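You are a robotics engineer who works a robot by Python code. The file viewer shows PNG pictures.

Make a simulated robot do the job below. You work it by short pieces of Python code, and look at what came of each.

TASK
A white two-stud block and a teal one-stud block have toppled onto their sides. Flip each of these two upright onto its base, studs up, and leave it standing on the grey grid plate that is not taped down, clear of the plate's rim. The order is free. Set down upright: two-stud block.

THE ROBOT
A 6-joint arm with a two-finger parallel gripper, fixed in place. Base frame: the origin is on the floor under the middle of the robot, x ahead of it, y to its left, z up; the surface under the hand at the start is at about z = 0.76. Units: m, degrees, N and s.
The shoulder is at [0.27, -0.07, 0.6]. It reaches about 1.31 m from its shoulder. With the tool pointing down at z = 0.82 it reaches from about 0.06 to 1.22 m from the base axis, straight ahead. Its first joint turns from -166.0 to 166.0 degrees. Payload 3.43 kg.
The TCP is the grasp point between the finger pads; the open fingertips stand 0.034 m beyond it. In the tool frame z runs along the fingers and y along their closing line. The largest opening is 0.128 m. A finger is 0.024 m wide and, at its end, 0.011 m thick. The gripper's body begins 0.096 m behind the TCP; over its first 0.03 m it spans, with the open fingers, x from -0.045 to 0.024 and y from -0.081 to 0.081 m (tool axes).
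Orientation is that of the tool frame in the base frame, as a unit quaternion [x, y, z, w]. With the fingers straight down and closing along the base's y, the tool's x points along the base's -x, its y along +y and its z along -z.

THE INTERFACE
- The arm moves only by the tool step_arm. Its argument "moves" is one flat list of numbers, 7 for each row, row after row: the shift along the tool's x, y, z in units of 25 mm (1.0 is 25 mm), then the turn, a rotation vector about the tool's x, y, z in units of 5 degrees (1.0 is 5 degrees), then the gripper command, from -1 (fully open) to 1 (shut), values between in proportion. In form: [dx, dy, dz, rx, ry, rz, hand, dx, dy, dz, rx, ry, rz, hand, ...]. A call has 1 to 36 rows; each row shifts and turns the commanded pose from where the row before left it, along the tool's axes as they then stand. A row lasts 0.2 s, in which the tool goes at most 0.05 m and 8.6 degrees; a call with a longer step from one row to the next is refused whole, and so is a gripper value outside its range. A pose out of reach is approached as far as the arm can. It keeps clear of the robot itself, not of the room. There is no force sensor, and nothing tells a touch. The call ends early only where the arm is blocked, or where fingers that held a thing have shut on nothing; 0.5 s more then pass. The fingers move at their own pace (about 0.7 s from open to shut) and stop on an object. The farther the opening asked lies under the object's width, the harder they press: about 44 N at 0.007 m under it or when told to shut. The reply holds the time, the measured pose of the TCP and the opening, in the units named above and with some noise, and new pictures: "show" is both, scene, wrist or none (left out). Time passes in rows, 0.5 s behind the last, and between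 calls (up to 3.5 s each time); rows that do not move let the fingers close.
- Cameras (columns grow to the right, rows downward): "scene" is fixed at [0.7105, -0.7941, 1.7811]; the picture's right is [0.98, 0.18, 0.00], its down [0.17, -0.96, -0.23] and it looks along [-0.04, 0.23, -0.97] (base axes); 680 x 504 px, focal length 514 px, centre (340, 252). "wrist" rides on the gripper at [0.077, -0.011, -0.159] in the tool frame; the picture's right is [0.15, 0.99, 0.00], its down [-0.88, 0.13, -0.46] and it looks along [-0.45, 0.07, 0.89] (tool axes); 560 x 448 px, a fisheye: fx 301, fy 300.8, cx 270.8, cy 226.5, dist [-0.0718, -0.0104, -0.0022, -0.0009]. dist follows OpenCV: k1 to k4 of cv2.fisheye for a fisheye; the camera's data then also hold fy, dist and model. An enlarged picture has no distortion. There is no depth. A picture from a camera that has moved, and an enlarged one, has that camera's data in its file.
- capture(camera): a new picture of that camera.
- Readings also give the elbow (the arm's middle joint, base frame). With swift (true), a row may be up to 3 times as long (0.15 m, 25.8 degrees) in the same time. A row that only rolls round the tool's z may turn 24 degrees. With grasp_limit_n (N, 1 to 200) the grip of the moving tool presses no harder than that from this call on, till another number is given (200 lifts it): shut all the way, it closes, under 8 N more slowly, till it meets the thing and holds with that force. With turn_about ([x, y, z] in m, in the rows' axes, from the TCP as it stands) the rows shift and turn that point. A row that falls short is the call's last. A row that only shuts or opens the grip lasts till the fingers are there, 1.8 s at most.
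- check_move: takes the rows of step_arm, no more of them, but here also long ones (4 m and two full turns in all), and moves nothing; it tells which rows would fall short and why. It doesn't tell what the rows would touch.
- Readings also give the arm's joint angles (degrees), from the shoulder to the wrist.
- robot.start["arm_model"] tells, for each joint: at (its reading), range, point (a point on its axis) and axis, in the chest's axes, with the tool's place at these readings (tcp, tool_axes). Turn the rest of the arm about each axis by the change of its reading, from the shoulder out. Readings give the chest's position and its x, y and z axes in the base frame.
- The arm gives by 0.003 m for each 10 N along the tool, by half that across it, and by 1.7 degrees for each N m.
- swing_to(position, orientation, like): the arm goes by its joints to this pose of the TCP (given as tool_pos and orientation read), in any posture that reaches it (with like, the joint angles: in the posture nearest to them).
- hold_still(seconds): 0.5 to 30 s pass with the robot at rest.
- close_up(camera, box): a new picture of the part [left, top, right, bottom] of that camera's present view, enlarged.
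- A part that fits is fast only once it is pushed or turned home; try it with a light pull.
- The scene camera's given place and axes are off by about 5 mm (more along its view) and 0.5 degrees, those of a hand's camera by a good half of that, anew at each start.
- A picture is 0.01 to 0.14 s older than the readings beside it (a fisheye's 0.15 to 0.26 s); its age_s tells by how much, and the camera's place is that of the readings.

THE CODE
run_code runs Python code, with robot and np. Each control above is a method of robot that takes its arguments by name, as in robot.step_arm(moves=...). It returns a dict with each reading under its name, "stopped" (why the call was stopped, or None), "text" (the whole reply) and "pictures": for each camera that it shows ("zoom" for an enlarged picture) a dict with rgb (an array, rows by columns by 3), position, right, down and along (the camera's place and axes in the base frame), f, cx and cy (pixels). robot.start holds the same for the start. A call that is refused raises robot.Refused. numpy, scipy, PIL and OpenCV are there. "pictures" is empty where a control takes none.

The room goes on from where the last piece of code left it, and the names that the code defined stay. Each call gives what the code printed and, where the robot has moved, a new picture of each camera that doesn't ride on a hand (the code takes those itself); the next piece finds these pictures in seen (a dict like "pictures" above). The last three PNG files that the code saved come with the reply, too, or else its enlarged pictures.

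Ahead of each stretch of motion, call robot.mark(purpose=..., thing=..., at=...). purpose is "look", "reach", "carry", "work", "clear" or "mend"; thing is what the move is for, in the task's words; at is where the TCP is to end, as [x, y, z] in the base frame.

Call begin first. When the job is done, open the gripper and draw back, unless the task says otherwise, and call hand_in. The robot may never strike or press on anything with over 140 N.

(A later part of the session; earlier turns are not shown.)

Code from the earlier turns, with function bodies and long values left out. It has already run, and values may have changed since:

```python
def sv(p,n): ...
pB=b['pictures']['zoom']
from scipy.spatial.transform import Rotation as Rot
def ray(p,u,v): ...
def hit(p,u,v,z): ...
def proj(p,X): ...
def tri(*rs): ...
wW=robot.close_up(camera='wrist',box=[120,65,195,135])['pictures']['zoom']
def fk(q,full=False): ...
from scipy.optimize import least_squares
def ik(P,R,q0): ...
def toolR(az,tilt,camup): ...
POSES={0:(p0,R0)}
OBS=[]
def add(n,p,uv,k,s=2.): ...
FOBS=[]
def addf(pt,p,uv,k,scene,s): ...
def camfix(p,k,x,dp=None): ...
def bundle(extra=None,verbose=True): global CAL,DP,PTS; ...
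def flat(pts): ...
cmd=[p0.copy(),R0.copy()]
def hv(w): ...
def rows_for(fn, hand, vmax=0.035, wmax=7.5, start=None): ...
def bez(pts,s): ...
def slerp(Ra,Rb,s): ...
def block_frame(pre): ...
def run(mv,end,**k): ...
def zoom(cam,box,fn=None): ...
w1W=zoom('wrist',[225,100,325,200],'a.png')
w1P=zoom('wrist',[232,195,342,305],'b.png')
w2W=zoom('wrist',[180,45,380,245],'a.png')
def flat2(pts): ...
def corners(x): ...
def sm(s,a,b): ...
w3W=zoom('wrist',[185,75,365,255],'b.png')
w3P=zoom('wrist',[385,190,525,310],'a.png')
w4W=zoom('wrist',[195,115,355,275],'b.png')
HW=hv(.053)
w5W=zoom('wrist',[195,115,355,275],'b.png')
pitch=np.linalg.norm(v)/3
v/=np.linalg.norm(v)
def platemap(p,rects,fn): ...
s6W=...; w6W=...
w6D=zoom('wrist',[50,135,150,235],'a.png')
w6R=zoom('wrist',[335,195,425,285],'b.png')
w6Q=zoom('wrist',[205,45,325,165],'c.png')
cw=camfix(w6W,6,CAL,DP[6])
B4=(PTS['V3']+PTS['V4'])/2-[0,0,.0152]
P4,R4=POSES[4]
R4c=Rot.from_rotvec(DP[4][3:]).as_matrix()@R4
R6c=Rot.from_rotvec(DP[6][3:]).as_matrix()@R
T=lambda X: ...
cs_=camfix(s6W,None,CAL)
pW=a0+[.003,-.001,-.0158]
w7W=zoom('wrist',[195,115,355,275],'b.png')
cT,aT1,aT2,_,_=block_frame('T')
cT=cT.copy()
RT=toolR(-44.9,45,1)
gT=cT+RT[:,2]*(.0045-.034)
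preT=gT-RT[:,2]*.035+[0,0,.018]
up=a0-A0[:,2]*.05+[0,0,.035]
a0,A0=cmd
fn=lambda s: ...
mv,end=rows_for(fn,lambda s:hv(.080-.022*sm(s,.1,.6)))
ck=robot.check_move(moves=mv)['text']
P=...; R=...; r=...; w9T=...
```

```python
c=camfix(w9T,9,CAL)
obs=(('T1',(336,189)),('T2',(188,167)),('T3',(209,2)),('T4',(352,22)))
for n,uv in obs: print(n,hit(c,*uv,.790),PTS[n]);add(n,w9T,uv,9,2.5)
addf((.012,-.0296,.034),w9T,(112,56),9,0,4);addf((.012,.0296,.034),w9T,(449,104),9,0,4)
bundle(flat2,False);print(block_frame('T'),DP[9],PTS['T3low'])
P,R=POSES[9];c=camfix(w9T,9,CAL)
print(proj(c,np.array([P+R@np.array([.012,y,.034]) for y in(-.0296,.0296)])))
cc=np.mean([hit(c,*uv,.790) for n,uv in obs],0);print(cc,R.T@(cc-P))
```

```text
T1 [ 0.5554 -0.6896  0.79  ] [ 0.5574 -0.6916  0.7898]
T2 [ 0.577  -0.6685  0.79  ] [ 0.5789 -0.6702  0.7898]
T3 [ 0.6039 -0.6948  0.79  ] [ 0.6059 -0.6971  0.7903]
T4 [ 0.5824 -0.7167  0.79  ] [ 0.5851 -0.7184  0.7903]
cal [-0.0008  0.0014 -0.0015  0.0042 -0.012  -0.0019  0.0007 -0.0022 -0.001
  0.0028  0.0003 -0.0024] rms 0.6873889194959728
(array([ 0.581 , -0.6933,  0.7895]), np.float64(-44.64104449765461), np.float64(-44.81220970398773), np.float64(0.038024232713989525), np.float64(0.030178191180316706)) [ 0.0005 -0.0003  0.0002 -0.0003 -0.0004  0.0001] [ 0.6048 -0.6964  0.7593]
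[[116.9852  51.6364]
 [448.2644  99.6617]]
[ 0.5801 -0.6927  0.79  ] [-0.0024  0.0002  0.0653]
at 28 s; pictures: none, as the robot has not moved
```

```python
cT=np.array([.5810,-.6937,.7730])
gT=cT+RT[:,2]*(.0045-.034)
a0,A0=cmd
mv,end=rows_for(lambda s:(bez([a0,gT-RT[:,2]*.02,gT],s),RT),hv(.050),vmax=.018)
robot.mark(purpose='reach',thing='teal one-stud block',at=[float(x) for x in gT])
r,P,R=run(mv,end,grasp_limit_n=7);POSES[10]=(P,R)
w10=zoom('wrist',[205,135,345,275],'a.png')
HT=hv(.021)
r,P,R=run([0,0,0,0,0,0,HT],end,grasp_limit_n=7);POSES[11]=(P,R)
w11=zoom('wrist',[205,135,345,275],'b.png')
s11=zoom('scene',[225,265,325,350],'c.png')
```

```text
t: 29.6
tool_pos: [0.5649, -0.6763, 0.7955]
orientation: [0.855, -0.354, 0.35, 0.146]
gripper_width: 0.05
joint angles: [70.5, 1.6, 0.0, 117.1, 43.6, 25.9, 120.7]
elbow: [0.2915, -0.1276, 1.1713]
joints allow a turn about the tool's z of: [50.0, -290.0]
chest position: [0.2713, -0.0009, 0.5985]
chest axes: [[1.0, 0.0, -0.0013], [0.0, 1.0, 0.0018], [0.0013, -0.0018, 1.0]]
err [-0.0013  0.0027  0.0016] [ 0.2297  0.3807 -0.1266]
{} [ 0.5338 -0.6298  0.9614] [ 0.1673 -0.2626 -0.9503] 1130.6
t: 31.6
tool_pos: [0.5647, -0.6765, 0.7954]
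orientation: [0.854, -0.354, 0.352, 0.148]
gripper_width: 0.0312
joint angles: [70.5, 1.6, 0.0, 117.3, 44.2, 25.8, 120.0]
elbow: [0.2915, -0.1276, 1.1713]
joints allow a turn about the tool's z of: [50.0, -290.0]
chest position: [0.2712, -0.0009, 0.5985]
chest axes: [[1.0, 0.0, -0.0013], [0.0, 1.0, 0.0018], [0.0013, -0.0018, 1.0]]
err [-0.0015  0.0025  0.0015] [-0.0636  0.2254 -0.2146]
{} [ 0.5345 -0.6303  0.9614] [ 0.1703 -0.2655 -0.949 ] 1130.6
{} [ 0.7105 -0.7941  1.7811] [-0.0409  0.2298 -0.9724] 3047.5
at 32 s; pictures: scene, a.png, b.png, c.png
```

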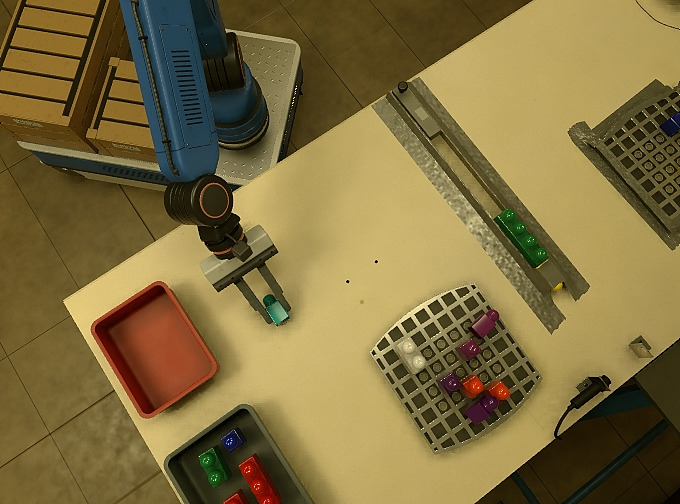

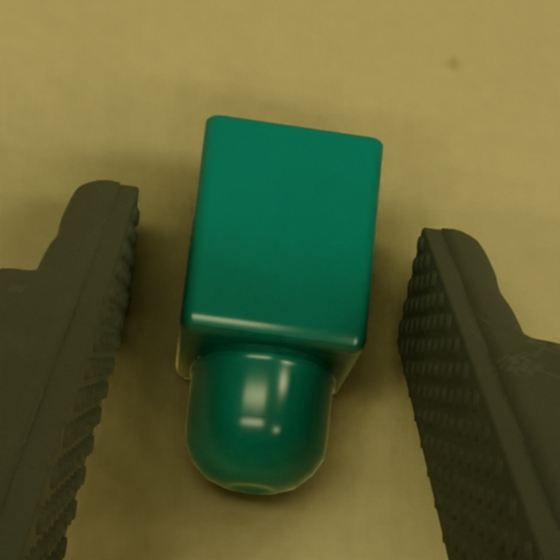

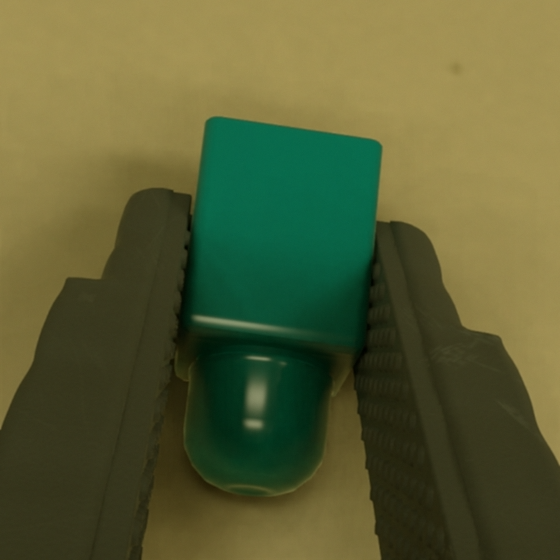

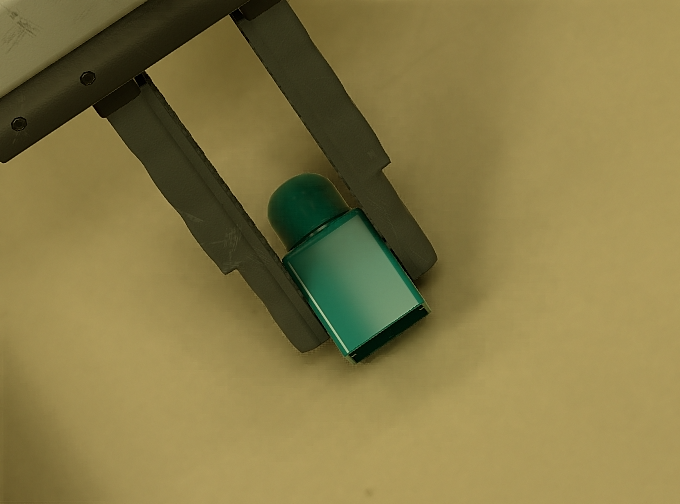

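```python
for n,uv in (('T1',(366,349)),('T2',(180,323)),('T3',(207,113)),('T4',(384,139))): add(n,w10,uv,10,2.5)
bundle(flat2,False)
Pg=(POSES[10][0]+POSES[11][0])/2+DP[10][:3]
B=(PTS['T3']+PTS['T4'])/2-[0,0,.0151]
BtT=RT.T@(B-Pg);print(BtT,DP[10]);BtT[1]=0
v=PTS['ring4']-PTS['ring1'];v[2]=0;pitch=np.linalg.norm(v)/3;v/=np.linalg.norm(v);u=np.cross([0,0,1],v)
azv=np.degrees(np.arctan2(v[1],v[0]))
ZP=np.mean([PTS[n][2] for n in('Pcorner','Pcorner2','Pc3')]);print(ZP,azv,pitch)
tgtT=PTS['ring14']-v*pitch;tgtT[2]=ZP
RP=toolR(azv,45,0)
pT=tgtT-RP@BtT;hov=pT+[0,0,.014]
a0,A0=cmd
def fn(s):
    k=np.clip((s-.05)/.87,0,1)
    return bez([a0,a0+[0,0,.12],hov-v*.06+[0,0,.11],hov],s), toolR(-44.9+(azv+44.9)*k,45,1)@Rot.from_euler('z',-180*k,degrees=True).as_matrix()
mv,end=rows_for(fn,HT,vmax=.025,wmax=8.3)
q=r['joint angles']
for s in np.linspace(0,1,11):
    q,e=ik(*fn(s),q);print(q.round(0),fn(s)[0]+fn(s)[1]@BtT)
ck=robot.check_move(moves=mv)['text'];print(len(mv)//7,ck,np.abs(end[1]-RP).max())
if 'every row' in ck:
    robot.mark(purpose='carry',thing='teal one-stud block',at=[float(x) for x in hov])
    r,P,R=run(mv,end,grasp_limit_n=10);POSES[12]=(P,R)
    sv(r['pictures']['wrist'],'a.png')
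    w12=zoom('wrist',[205,135,345,275],'b.png')
    s12=zoom('scene',[385,265,515,370],'c.png')
```

```text
cal [-0.0004  0.001  -0.0002  0.0042 -0.0125 -0.0005  0.0005 -0.0022 -0.0012
  0.0027  0.0006 -0.004 ] rms 0.6755979061418466
[ 0.0169 -0.      0.0455] [-0.0008  0.0003 -0.0004  0.0002  0.0002 -0.    ]
0.7714973432424709 -46.71098372058777 0.03219436312639273
[ 70.   2.   0. 117.  45.  25. 119.] [ 0.5975 -0.7101  0.7737]
[ 70.   1.   0. 114.  39.  28. 116.] [ 0.6075 -0.7055  0.8066]
[ 67.   0.   0. 112.  33.  29. 104.] [ 0.6325 -0.6943  0.8323]
[ 63.   0.   0. 109.  26.  29.  93.] [ 0.6665 -0.6803  0.8505]
[ 59.   1.   0. 107.  19.  29.  82.] [ 0.7063 -0.6655  0.8614]
[ 54.   2.   0. 104.  12.  29.  71.] [ 0.7488 -0.6519  0.8652]
[ 50.   5.   0. 102.   5.  29.  59.] [ 0.791  -0.6411  0.8621]
[46.  7.  0. 99. -0. 29. 46.] [ 0.8303 -0.6347  0.8525]
[43. 10.  0. 97. -5. 28. 31.] [ 0.864  -0.6341  0.8366]
[41. 13.  0. 96. -8. 27. 15.] [ 0.8896 -0.6403  0.8145]
[ 41.  16.   0.  96. -10.  24.  13.] [ 0.9079 -0.6505  0.7855]
26 every row is in reach 1.1102230246251565e-16
t: 37.2
tool_pos: [0.8946, -0.6341, 0.8299]
orientation: [0.368, 0.848, -0.151, 0.351]
gripper_width: 0.0312
joint angles: [40.9, 14.9, 0.0, 95.8, -9.7, 24.7, 13.1]
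elbow: [0.417, -0.1957, 1.1403]
joints allow a turn about the tool's z of: [160.0, -180.0]
chest position: [0.2715, -0.001, 0.5984]
chest axes: [[1.0, 0.0, -0.0016], [0.0, 1.0, 0.0019], [0.0016, -0.0019, 1.0]]
err [0.0006 0.0017 0.0002] [ 0.1496 -0.0354 -0.1539]
{} [ 0.7727 -0.5216  0.8889] [ 0.6988 -0.6437 -0.312 ] 1130.6
{} [ 0.7105 -0.7941  1.7811] [-0.0409  0.2298 -0.9724] 2467.0
at 37 s; pictures: scene, a.png, b.png, c.png
```

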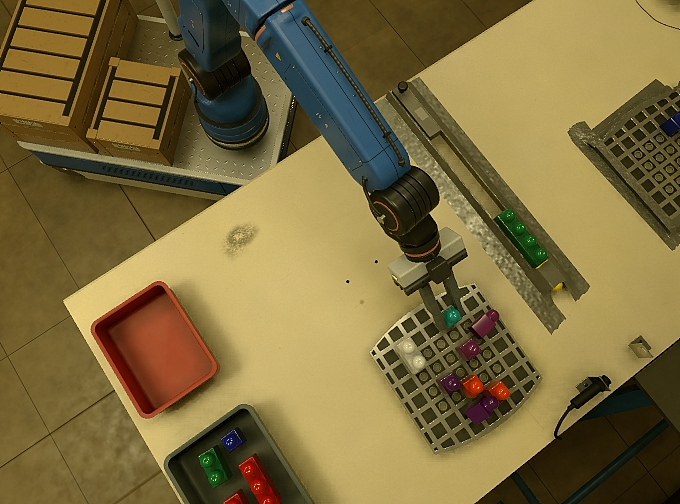

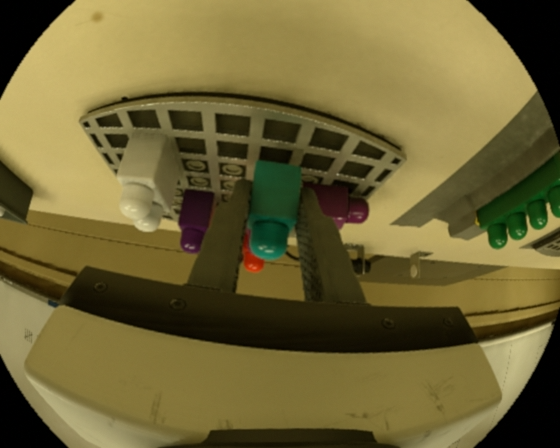

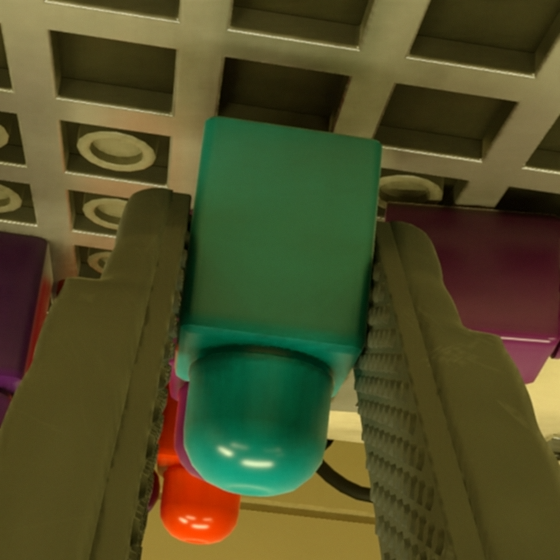

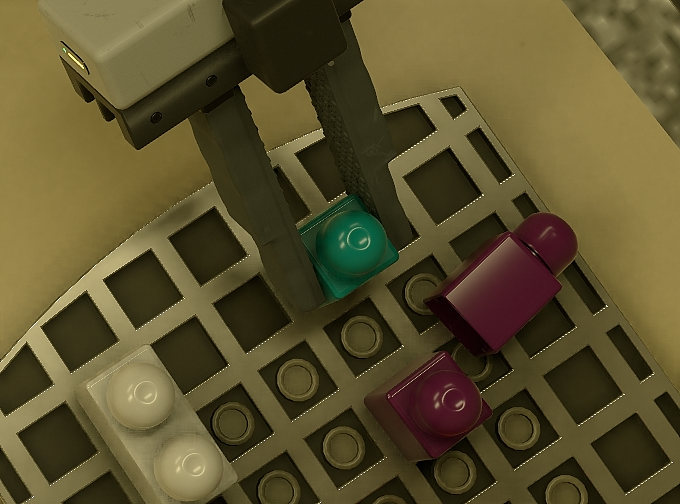

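```python
w12f=r['pictures']['wrist']
add('ring13',w12,(116,151),12,1.5);add('Pcorner',w12f,(79.5,121),12,.7);add('Pc3',w12f,(406,159),12,.7);add('stain',w12f,(97,17),12,1)
bundle(flat2,False);print(DP[12],[PTS[n] for n in('Pcorner','Pcorner2','Pc3','ring13')])
def pose(k):
    P,R=POSES[k];return P+DP[k][:3],Rot.from_rotvec(DP[k][3:]).as_matrix()@R
Pa,Ra=pose(10);Pb,Rb=pose(12);T=lambda X:Pb+Rb@Ra.T@(X-Pa)
cw=camfix(w12,12,CAL,DP[12])
C=np.array([T(PTS['T'+k]) for k in'1234']);print(C,proj(cw,C))
B=(PTS['T3']+PTS['T4'])/2-[0,0,.0151];print('base',T(B),'target',PTS['ring14']-v*pitch)
for z in(.770,.7715,.773):
    a=[hit(cw,*uv,z) for uv in((50,32),(224,57),(396,83))];print(z,np.linalg.norm(a[2]-a[0])/2,(a[1]-PTS['ring14'])@v,(a[1]-PTS['ring14'])@u)
print(np.linalg.norm(PTS['ring14']-PTS['ring1'])/3)
```

```text
cal [-0.0005  0.0004  0.0017  0.0041 -0.0125 -0.0022  0.001  -0.0018 -0.0021
  0.0033 -0.     -0.0023] rms 0.7034991289478262
[-0.0003  0.0009  0.0002  0.0008  0.0003 -0.0005] [array([ 0.7719, -0.7381,  0.7714]), array([ 0.9213, -0.8985,  0.7714]), array([ 0.9576, -0.5653,  0.7716]), array([ 0.9065, -0.6969,  0.7711])]
[[ 0.9096 -0.6263  0.8244]
 [ 0.8873 -0.6471  0.8241]
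 [ 0.8865 -0.6465  0.7861]
 [ 0.909  -0.6258  0.7857]] [[370.8048 333.9101]
 [187.1114 307.8556]
 [213.7379 101.5806]
 [386.8117 126.1772]]
base [ 0.908  -0.6472  0.7858] target [ 0.9082 -0.6515  0.7709]
0.77 0.03250102486936847 -0.0401644219518404 -0.011682010300301362
0.7715 0.03209473941310693 -0.04244632154671086 -0.011671774301141654
0.773 0.03168845395684539 -0.04472822114158163 -0.011661538301981954
0.032481665002704864
at 37 s; pictures: none, as the robot has not moved
```

```python
ca=camfix(w10,10,CAL,DP[10])
M=lambda c:np.stack([c['right'],c['down'],c['along']],1)
T=lambda X:cw['position']+M(cw)@M(ca).T@(X-ca['position'])
C=np.array([T(PTS['T'+k]) for k in'1234']);print(C,proj(cw,C))
print('base',T(B),'target',PTS['ring14']-v*pitch)
for k,p in((10,w10),(11,w11),(12,w12),(9,w9T),(7,w7W),(6,w6W),(5,w5W),(4,w4W),(3,w3W),(2,w2W),(1,w1W),(0,wW)):
    P,R=POSES[k];print(k,R.T@(p['position']-P),R.T@p['along'])
```

```text
[[ 0.909  -0.6267  0.8271]
 [ 0.8868 -0.6476  0.8268]
 [ 0.8861 -0.6469  0.7888]
 [ 0.9085 -0.6262  0.7885]] [[365.5889 348.9855]
 [180.8484 322.837 ]
 [208.3468 114.9038]
 [382.3646 139.4515]]
base [ 0.9076 -0.6476  0.7885] target [ 0.9082 -0.6515  0.7709]
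10 [ 0.0773 -0.0106 -0.1567] [-0.4504  0.0655  0.8904]
11 [ 0.0789 -0.0106 -0.1558] [-0.4514  0.0633  0.8901]
12 [ 0.0755 -0.0119 -0.1586] [-0.4506  0.0691  0.8901]
9 [ 0.0755 -0.0112 -0.1581] [-0.4514  0.0683  0.8898]
7 [ 0.0778 -0.0115 -0.1598] [-0.4515  0.0677  0.8896]
6 [ 0.077  -0.0107 -0.1577] [-0.4512  0.069   0.8897]
5 [ 0.0779 -0.0107 -0.1592] [-0.4513  0.07    0.8896]
4 [ 0.0767 -0.0106 -0.1592] [-0.4518  0.0661  0.8897]
3 [ 0.0769 -0.0108 -0.1592] [-0.4498  0.0688  0.8904]
2 [ 0.0764 -0.0122 -0.1586] [-0.4489  0.0696  0.8909]
1 [ 0.0772 -0.0116 -0.1596] [-0.4528  0.066   0.8891]
0 [ 0.075  -0.0109 -0.1578] [-0.4479  0.0677  0.8916]
at 37 s; pictures: none, as the robot has not moved
```

```python
def bundle2(extra):
    global CAL,PTS,DP
    names=list(PTS);ks=[k for k in POSES if any(o[3]==k for o in OBS)];n0=12+6*len(ks)
    mu={}
    for k in ks:
        p=[o[1] for o in OBS if o[3]==k][0];P,R=POSES[k];mu[k]=(P+R@np.array([.077,-.011,-.159])-p['position'])/2
    def f(x):
        pts=dict(zip(names,x[n0:].reshape(-1,3)));dp=dict(zip(ks,x[12:n0].reshape(-1,6)));r=[]
        for n,p,uv,k,s in OBS:
            if n in pts:r+=list((proj(camfix(p,k,x,dp.get(k)),pts[n])[0]-uv)/s)
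        for pt,p,uv,k,scene,s in FOBS:
            P,R=POSES[k];r+=list((proj(camfix(p,None if scene else k,x),P+R@pt)[0]-uv)/s/2.5)
        r+=list(x[:3]/[.004,.004,.008])+list(x[3:6]/.008)+list(x[6:9]/.003)+list(x[9:12]/.005)
        for k in ks:r+=list((dp[k][:3]-mu[k])/.0012)+list(dp[k][3:]/.0025)
        return np.array(r+extra(pts))
    s=least_squares(f,np.r_[CAL,np.ravel([DP[k] for k in ks]),np.ravel([PTS[n] for n in names])],x_scale=.001)
    CAL=s.x[:12];PTS=dict(zip(names,s.x[n0:].reshape(-1,3)));DP=dict(zip(ks,s.x[12:n0].reshape(-1,6)));print(CAL,np.sqrt(np.mean(s.fun**2)))
bundle2(flat2)
ca=camfix(w10,10,CAL,DP[10]);cw=camfix(w12,12,CAL,DP[12]);print(DP[10],DP[12])
B=(PTS['T3']+PTS['T4'])/2-[0,0,.0151]
print(np.array([T(PTS['T'+k]) for k in'1234']))
print('base',T(B),'target',PTS['ring14']-v*pitch,[PTS[n] for n in('Pcorner','Pcorner2','Pc3','ring13','dot')])
for z in(.770,.7715,.773):
    a=[hit(cw,*uv,z) for uv in((50,32),(224,57),(396,83))];print(z,np.linalg.norm(a[2]-a[0])/2,(a[1]-PTS['ring14'])@v,(a[1]-PTS['ring14'])@u)
cs_=camfix(s12,None,CAL)
print('stud top',tri(ray(cw,251,490),ray(cs_,359,238)))
```

```text
[ 0.0006  0.0005  0.0025  0.0038 -0.0111 -0.0034  0.0007 -0.0018 -0.0019
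  0.0027 -0.0001 -0.001 ] 0.4871058059735936
[-0.0012  0.0003 -0.0001  0.0001  0.0002  0.    ] [-0.0014  0.002   0.0005  0.0011  0.0004 -0.0008]
[[ 0.9083 -0.626   0.8273]
 [ 0.886  -0.6469  0.827 ]
 [ 0.8853 -0.6462  0.7889]
 [ 0.9078 -0.6255  0.7887]]
base [ 0.9069 -0.6469  0.7886] target [ 0.9083 -0.6518  0.7704] [array([ 0.7713, -0.7376,  0.7711]), array([ 0.9211, -0.899 ,  0.7708]), array([ 0.9578, -0.5655,  0.7713]), array([ 0.9064, -0.6973,  0.7706]), array([ 0.7064, -0.6051,  0.7593])]
0.77 0.0325932427965992 -0.04111606308097692 -0.011525783639415678
0.7715 0.03218712011395998 -0.04339667269787581 -0.011515899664474588
0.773 0.031780997431320845 -0.045677282314774935 -0.011506015689533584
stud top (array([ 0.9077, -0.6481,  0.8496]), [np.float64(0.0003827611378465081), np.float64(0.0003827611378465008)])
at 37 s; pictures: none, as the robot has not moved
```

```python
a0,A0=cmd
pT=a0+[.0014,-.0045,-.0178]
mv,end=rows_for(lambda s:(bez([a0,pT+[0,0,.009],pT],s),A0),HT,vmax=.008)
robot.mark(purpose='carry',thing='teal one-stud block',at=[float(x) for x in pT])
r,P,R=run(mv,end);POSES[13]=(P,R)
w13=zoom('wrist',[205,135,345,275],'b.png')
w13b=zoom('wrist',[230,115,325,210],'a.png')
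s13=zoom('scene',[385,265,515,370],'c.png')
```

```text
t: 38.4
tool_pos: [0.8946, -0.6388, 0.8153]
orientation: [0.367, 0.847, -0.152, 0.353]
gripper_width: 0.0312
joint angles: [41.2, 15.6, 0.0, 96.8, -10.0, 22.7, 13.3]
elbow: [0.4157, -0.2007, 1.1375]
joints allow a turn about the tool's z of: [160.0, -180.0]
chest position: [0.2714, -0.0009, 0.5984]
chest axes: [[1.0, 0.0, -0.0015], [0.0, 1.0, 0.0018], [0.0015, -0.0018, 1.0]]
err [-0.0008  0.0015  0.0034] [-0.0891 -0.2108 -0.1043]
{} [ 0.7712 -0.526   0.8724] [ 0.6991 -0.6453 -0.3078] 1130.6
{} [ 0.7712 -0.526   0.8724] [ 0.6991 -0.6453 -0.3078] 1628.0
{} [ 0.7105 -0.7941  1.7811] [-0.0409  0.2298 -0.9724] 2467.0
at 38 s; pictures: scene, b.png, a.png, c.png
```

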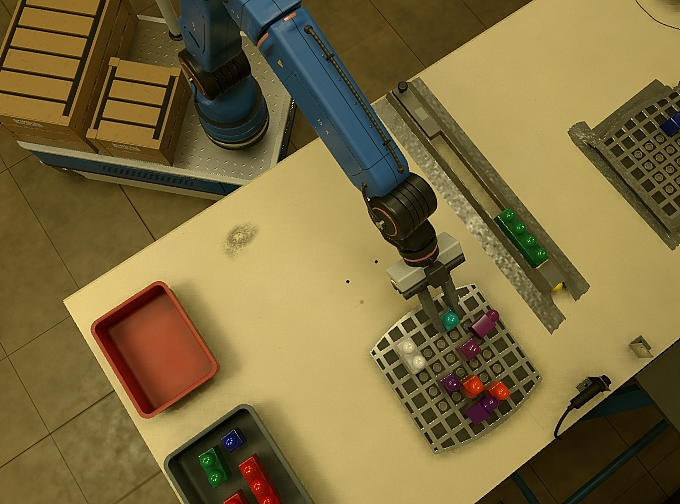

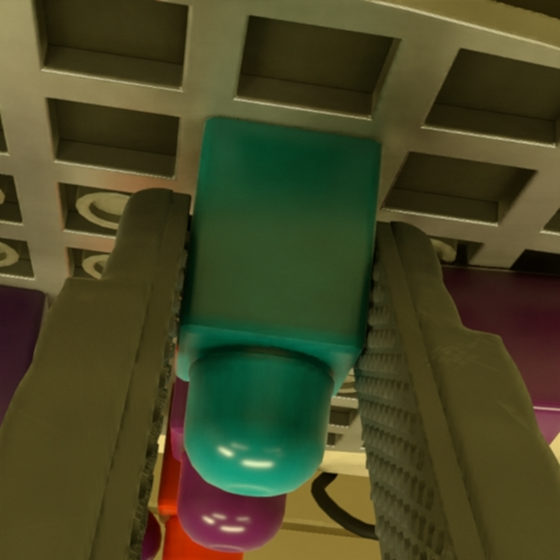

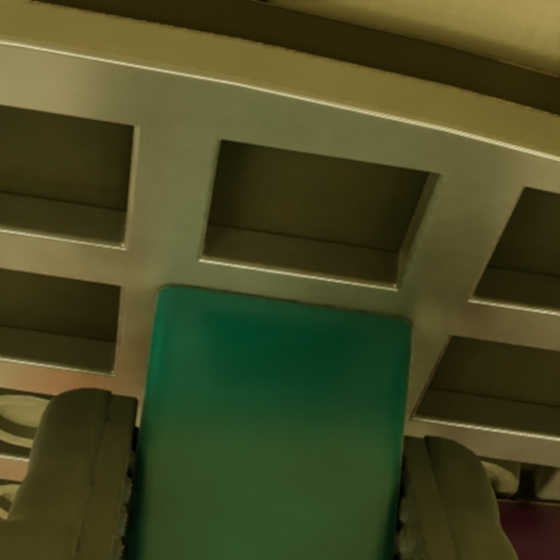

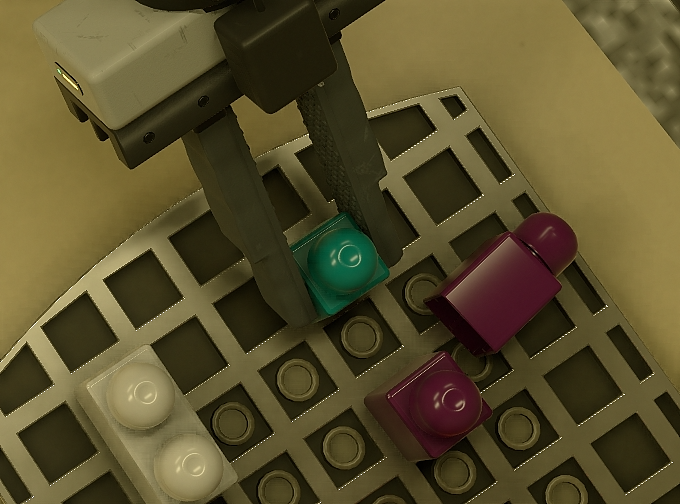

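```python
a0,A0=cmd
up=a0-v*.10+[0,0,.17]
mv,end=rows_for(lambda s:(bez([a0,up],s),A0),lambda s:hv(.054+.074*sm(s,.45,.9)),vmax=.03)
robot.mark(purpose='clear',thing='teal one-stud block',at=[float(x) for x in up])
r,P,R=run([0,0,0,0,0,0,hv(.054)]+mv,end)
POSES[14]=(P,R)
w=r['pictures']['wrist'];c=proj(camfix(w,14,CAL),np.array([.88,-.69,.79]))[0]
wf=zoom('wrist',[int(c[0]-85),int(max(0,c[1]-85)),int(c[0]+85),int(max(0,c[1]-85)+170)],'a.png')
sf=zoom('scene',[355,270,560,465],'b.png')
platemap(camfix(sf,None,CAL),[],'c.png')
```

```text
t: 41.4
tool_pos: [0.8243, -0.5663, 0.9821]
orientation: [0.367, 0.847, -0.152, 0.352]
gripper_width: 0.1278
joint angles: [40.2, 3.2, 0.0, 93.0, -7.2, 39.0, 10.2]
elbow: [0.327, -0.1173, 1.166]
joints allow a turn about the tool's z of: [160.0, -180.0]
chest position: [0.2714, -0.0007, 0.5984]
chest axes: [[1.0, 0.0, -0.0015], [0.0, 1.0, 0.0015], [0.0015, -0.0015, 1.0]]
err [-0.0026  0.0012  0.0002] [-0.0472 -0.1136 -0.1217]
{} [ 0.7025 -0.4528  1.0393] [ 0.7    -0.6443 -0.3081] 674.5
{} [ 0.7105 -0.7941  1.7811] [-0.0409  0.2298 -0.9724] 1328.4
at 41 s; pictures: scene, a.png, b.png, c.png
```

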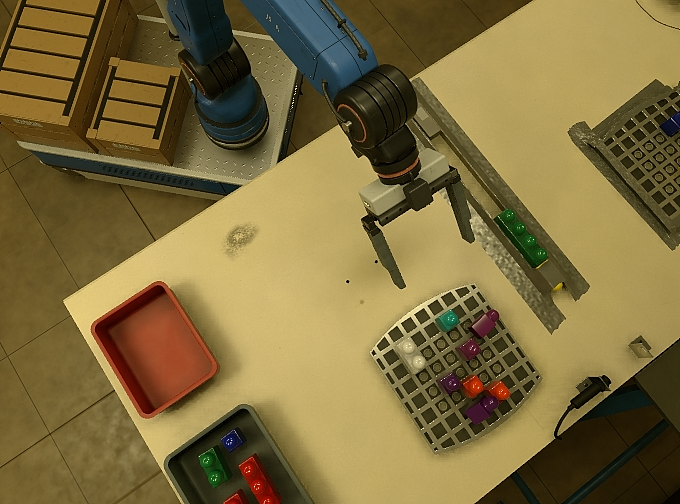

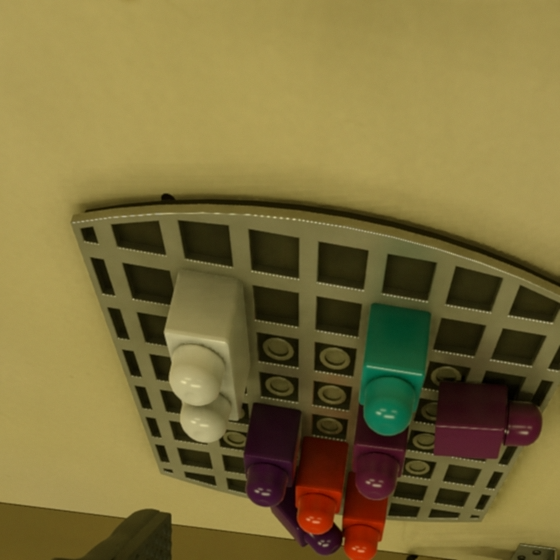

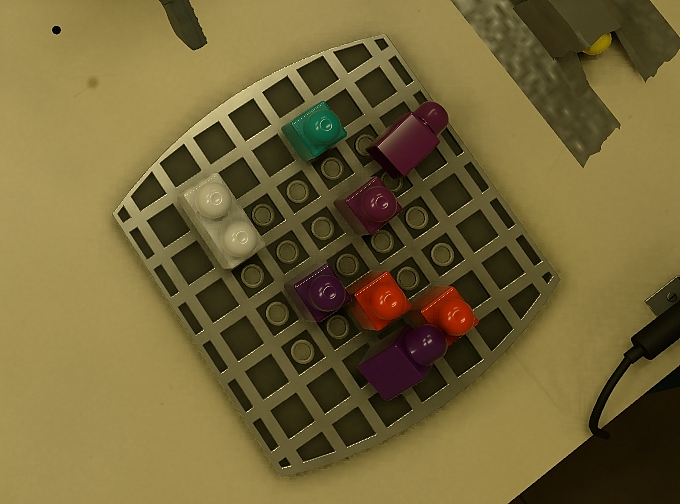

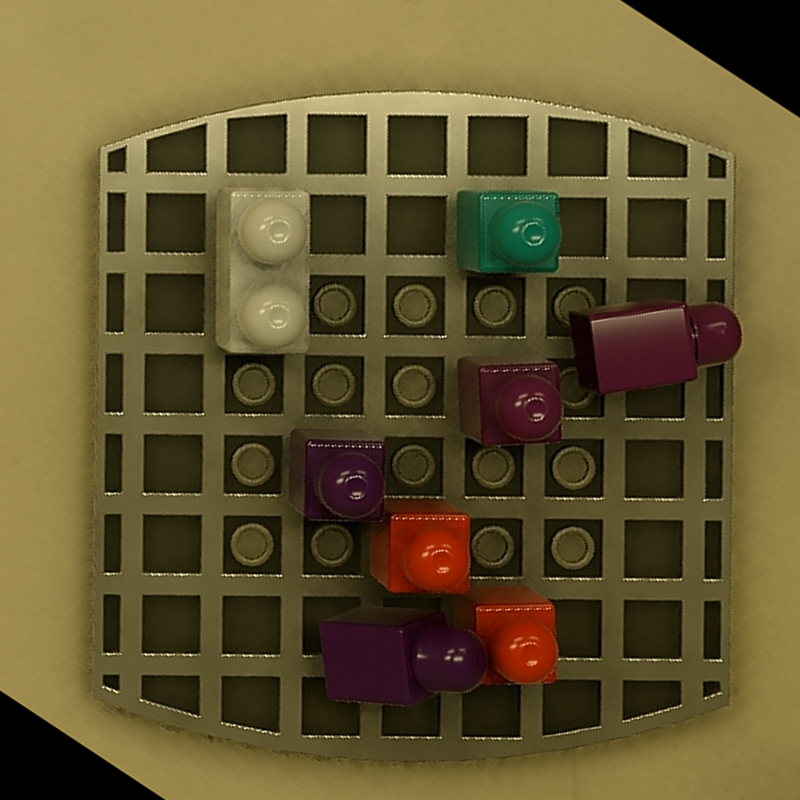

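Request:
hand_in()

```text
Handed in.
```

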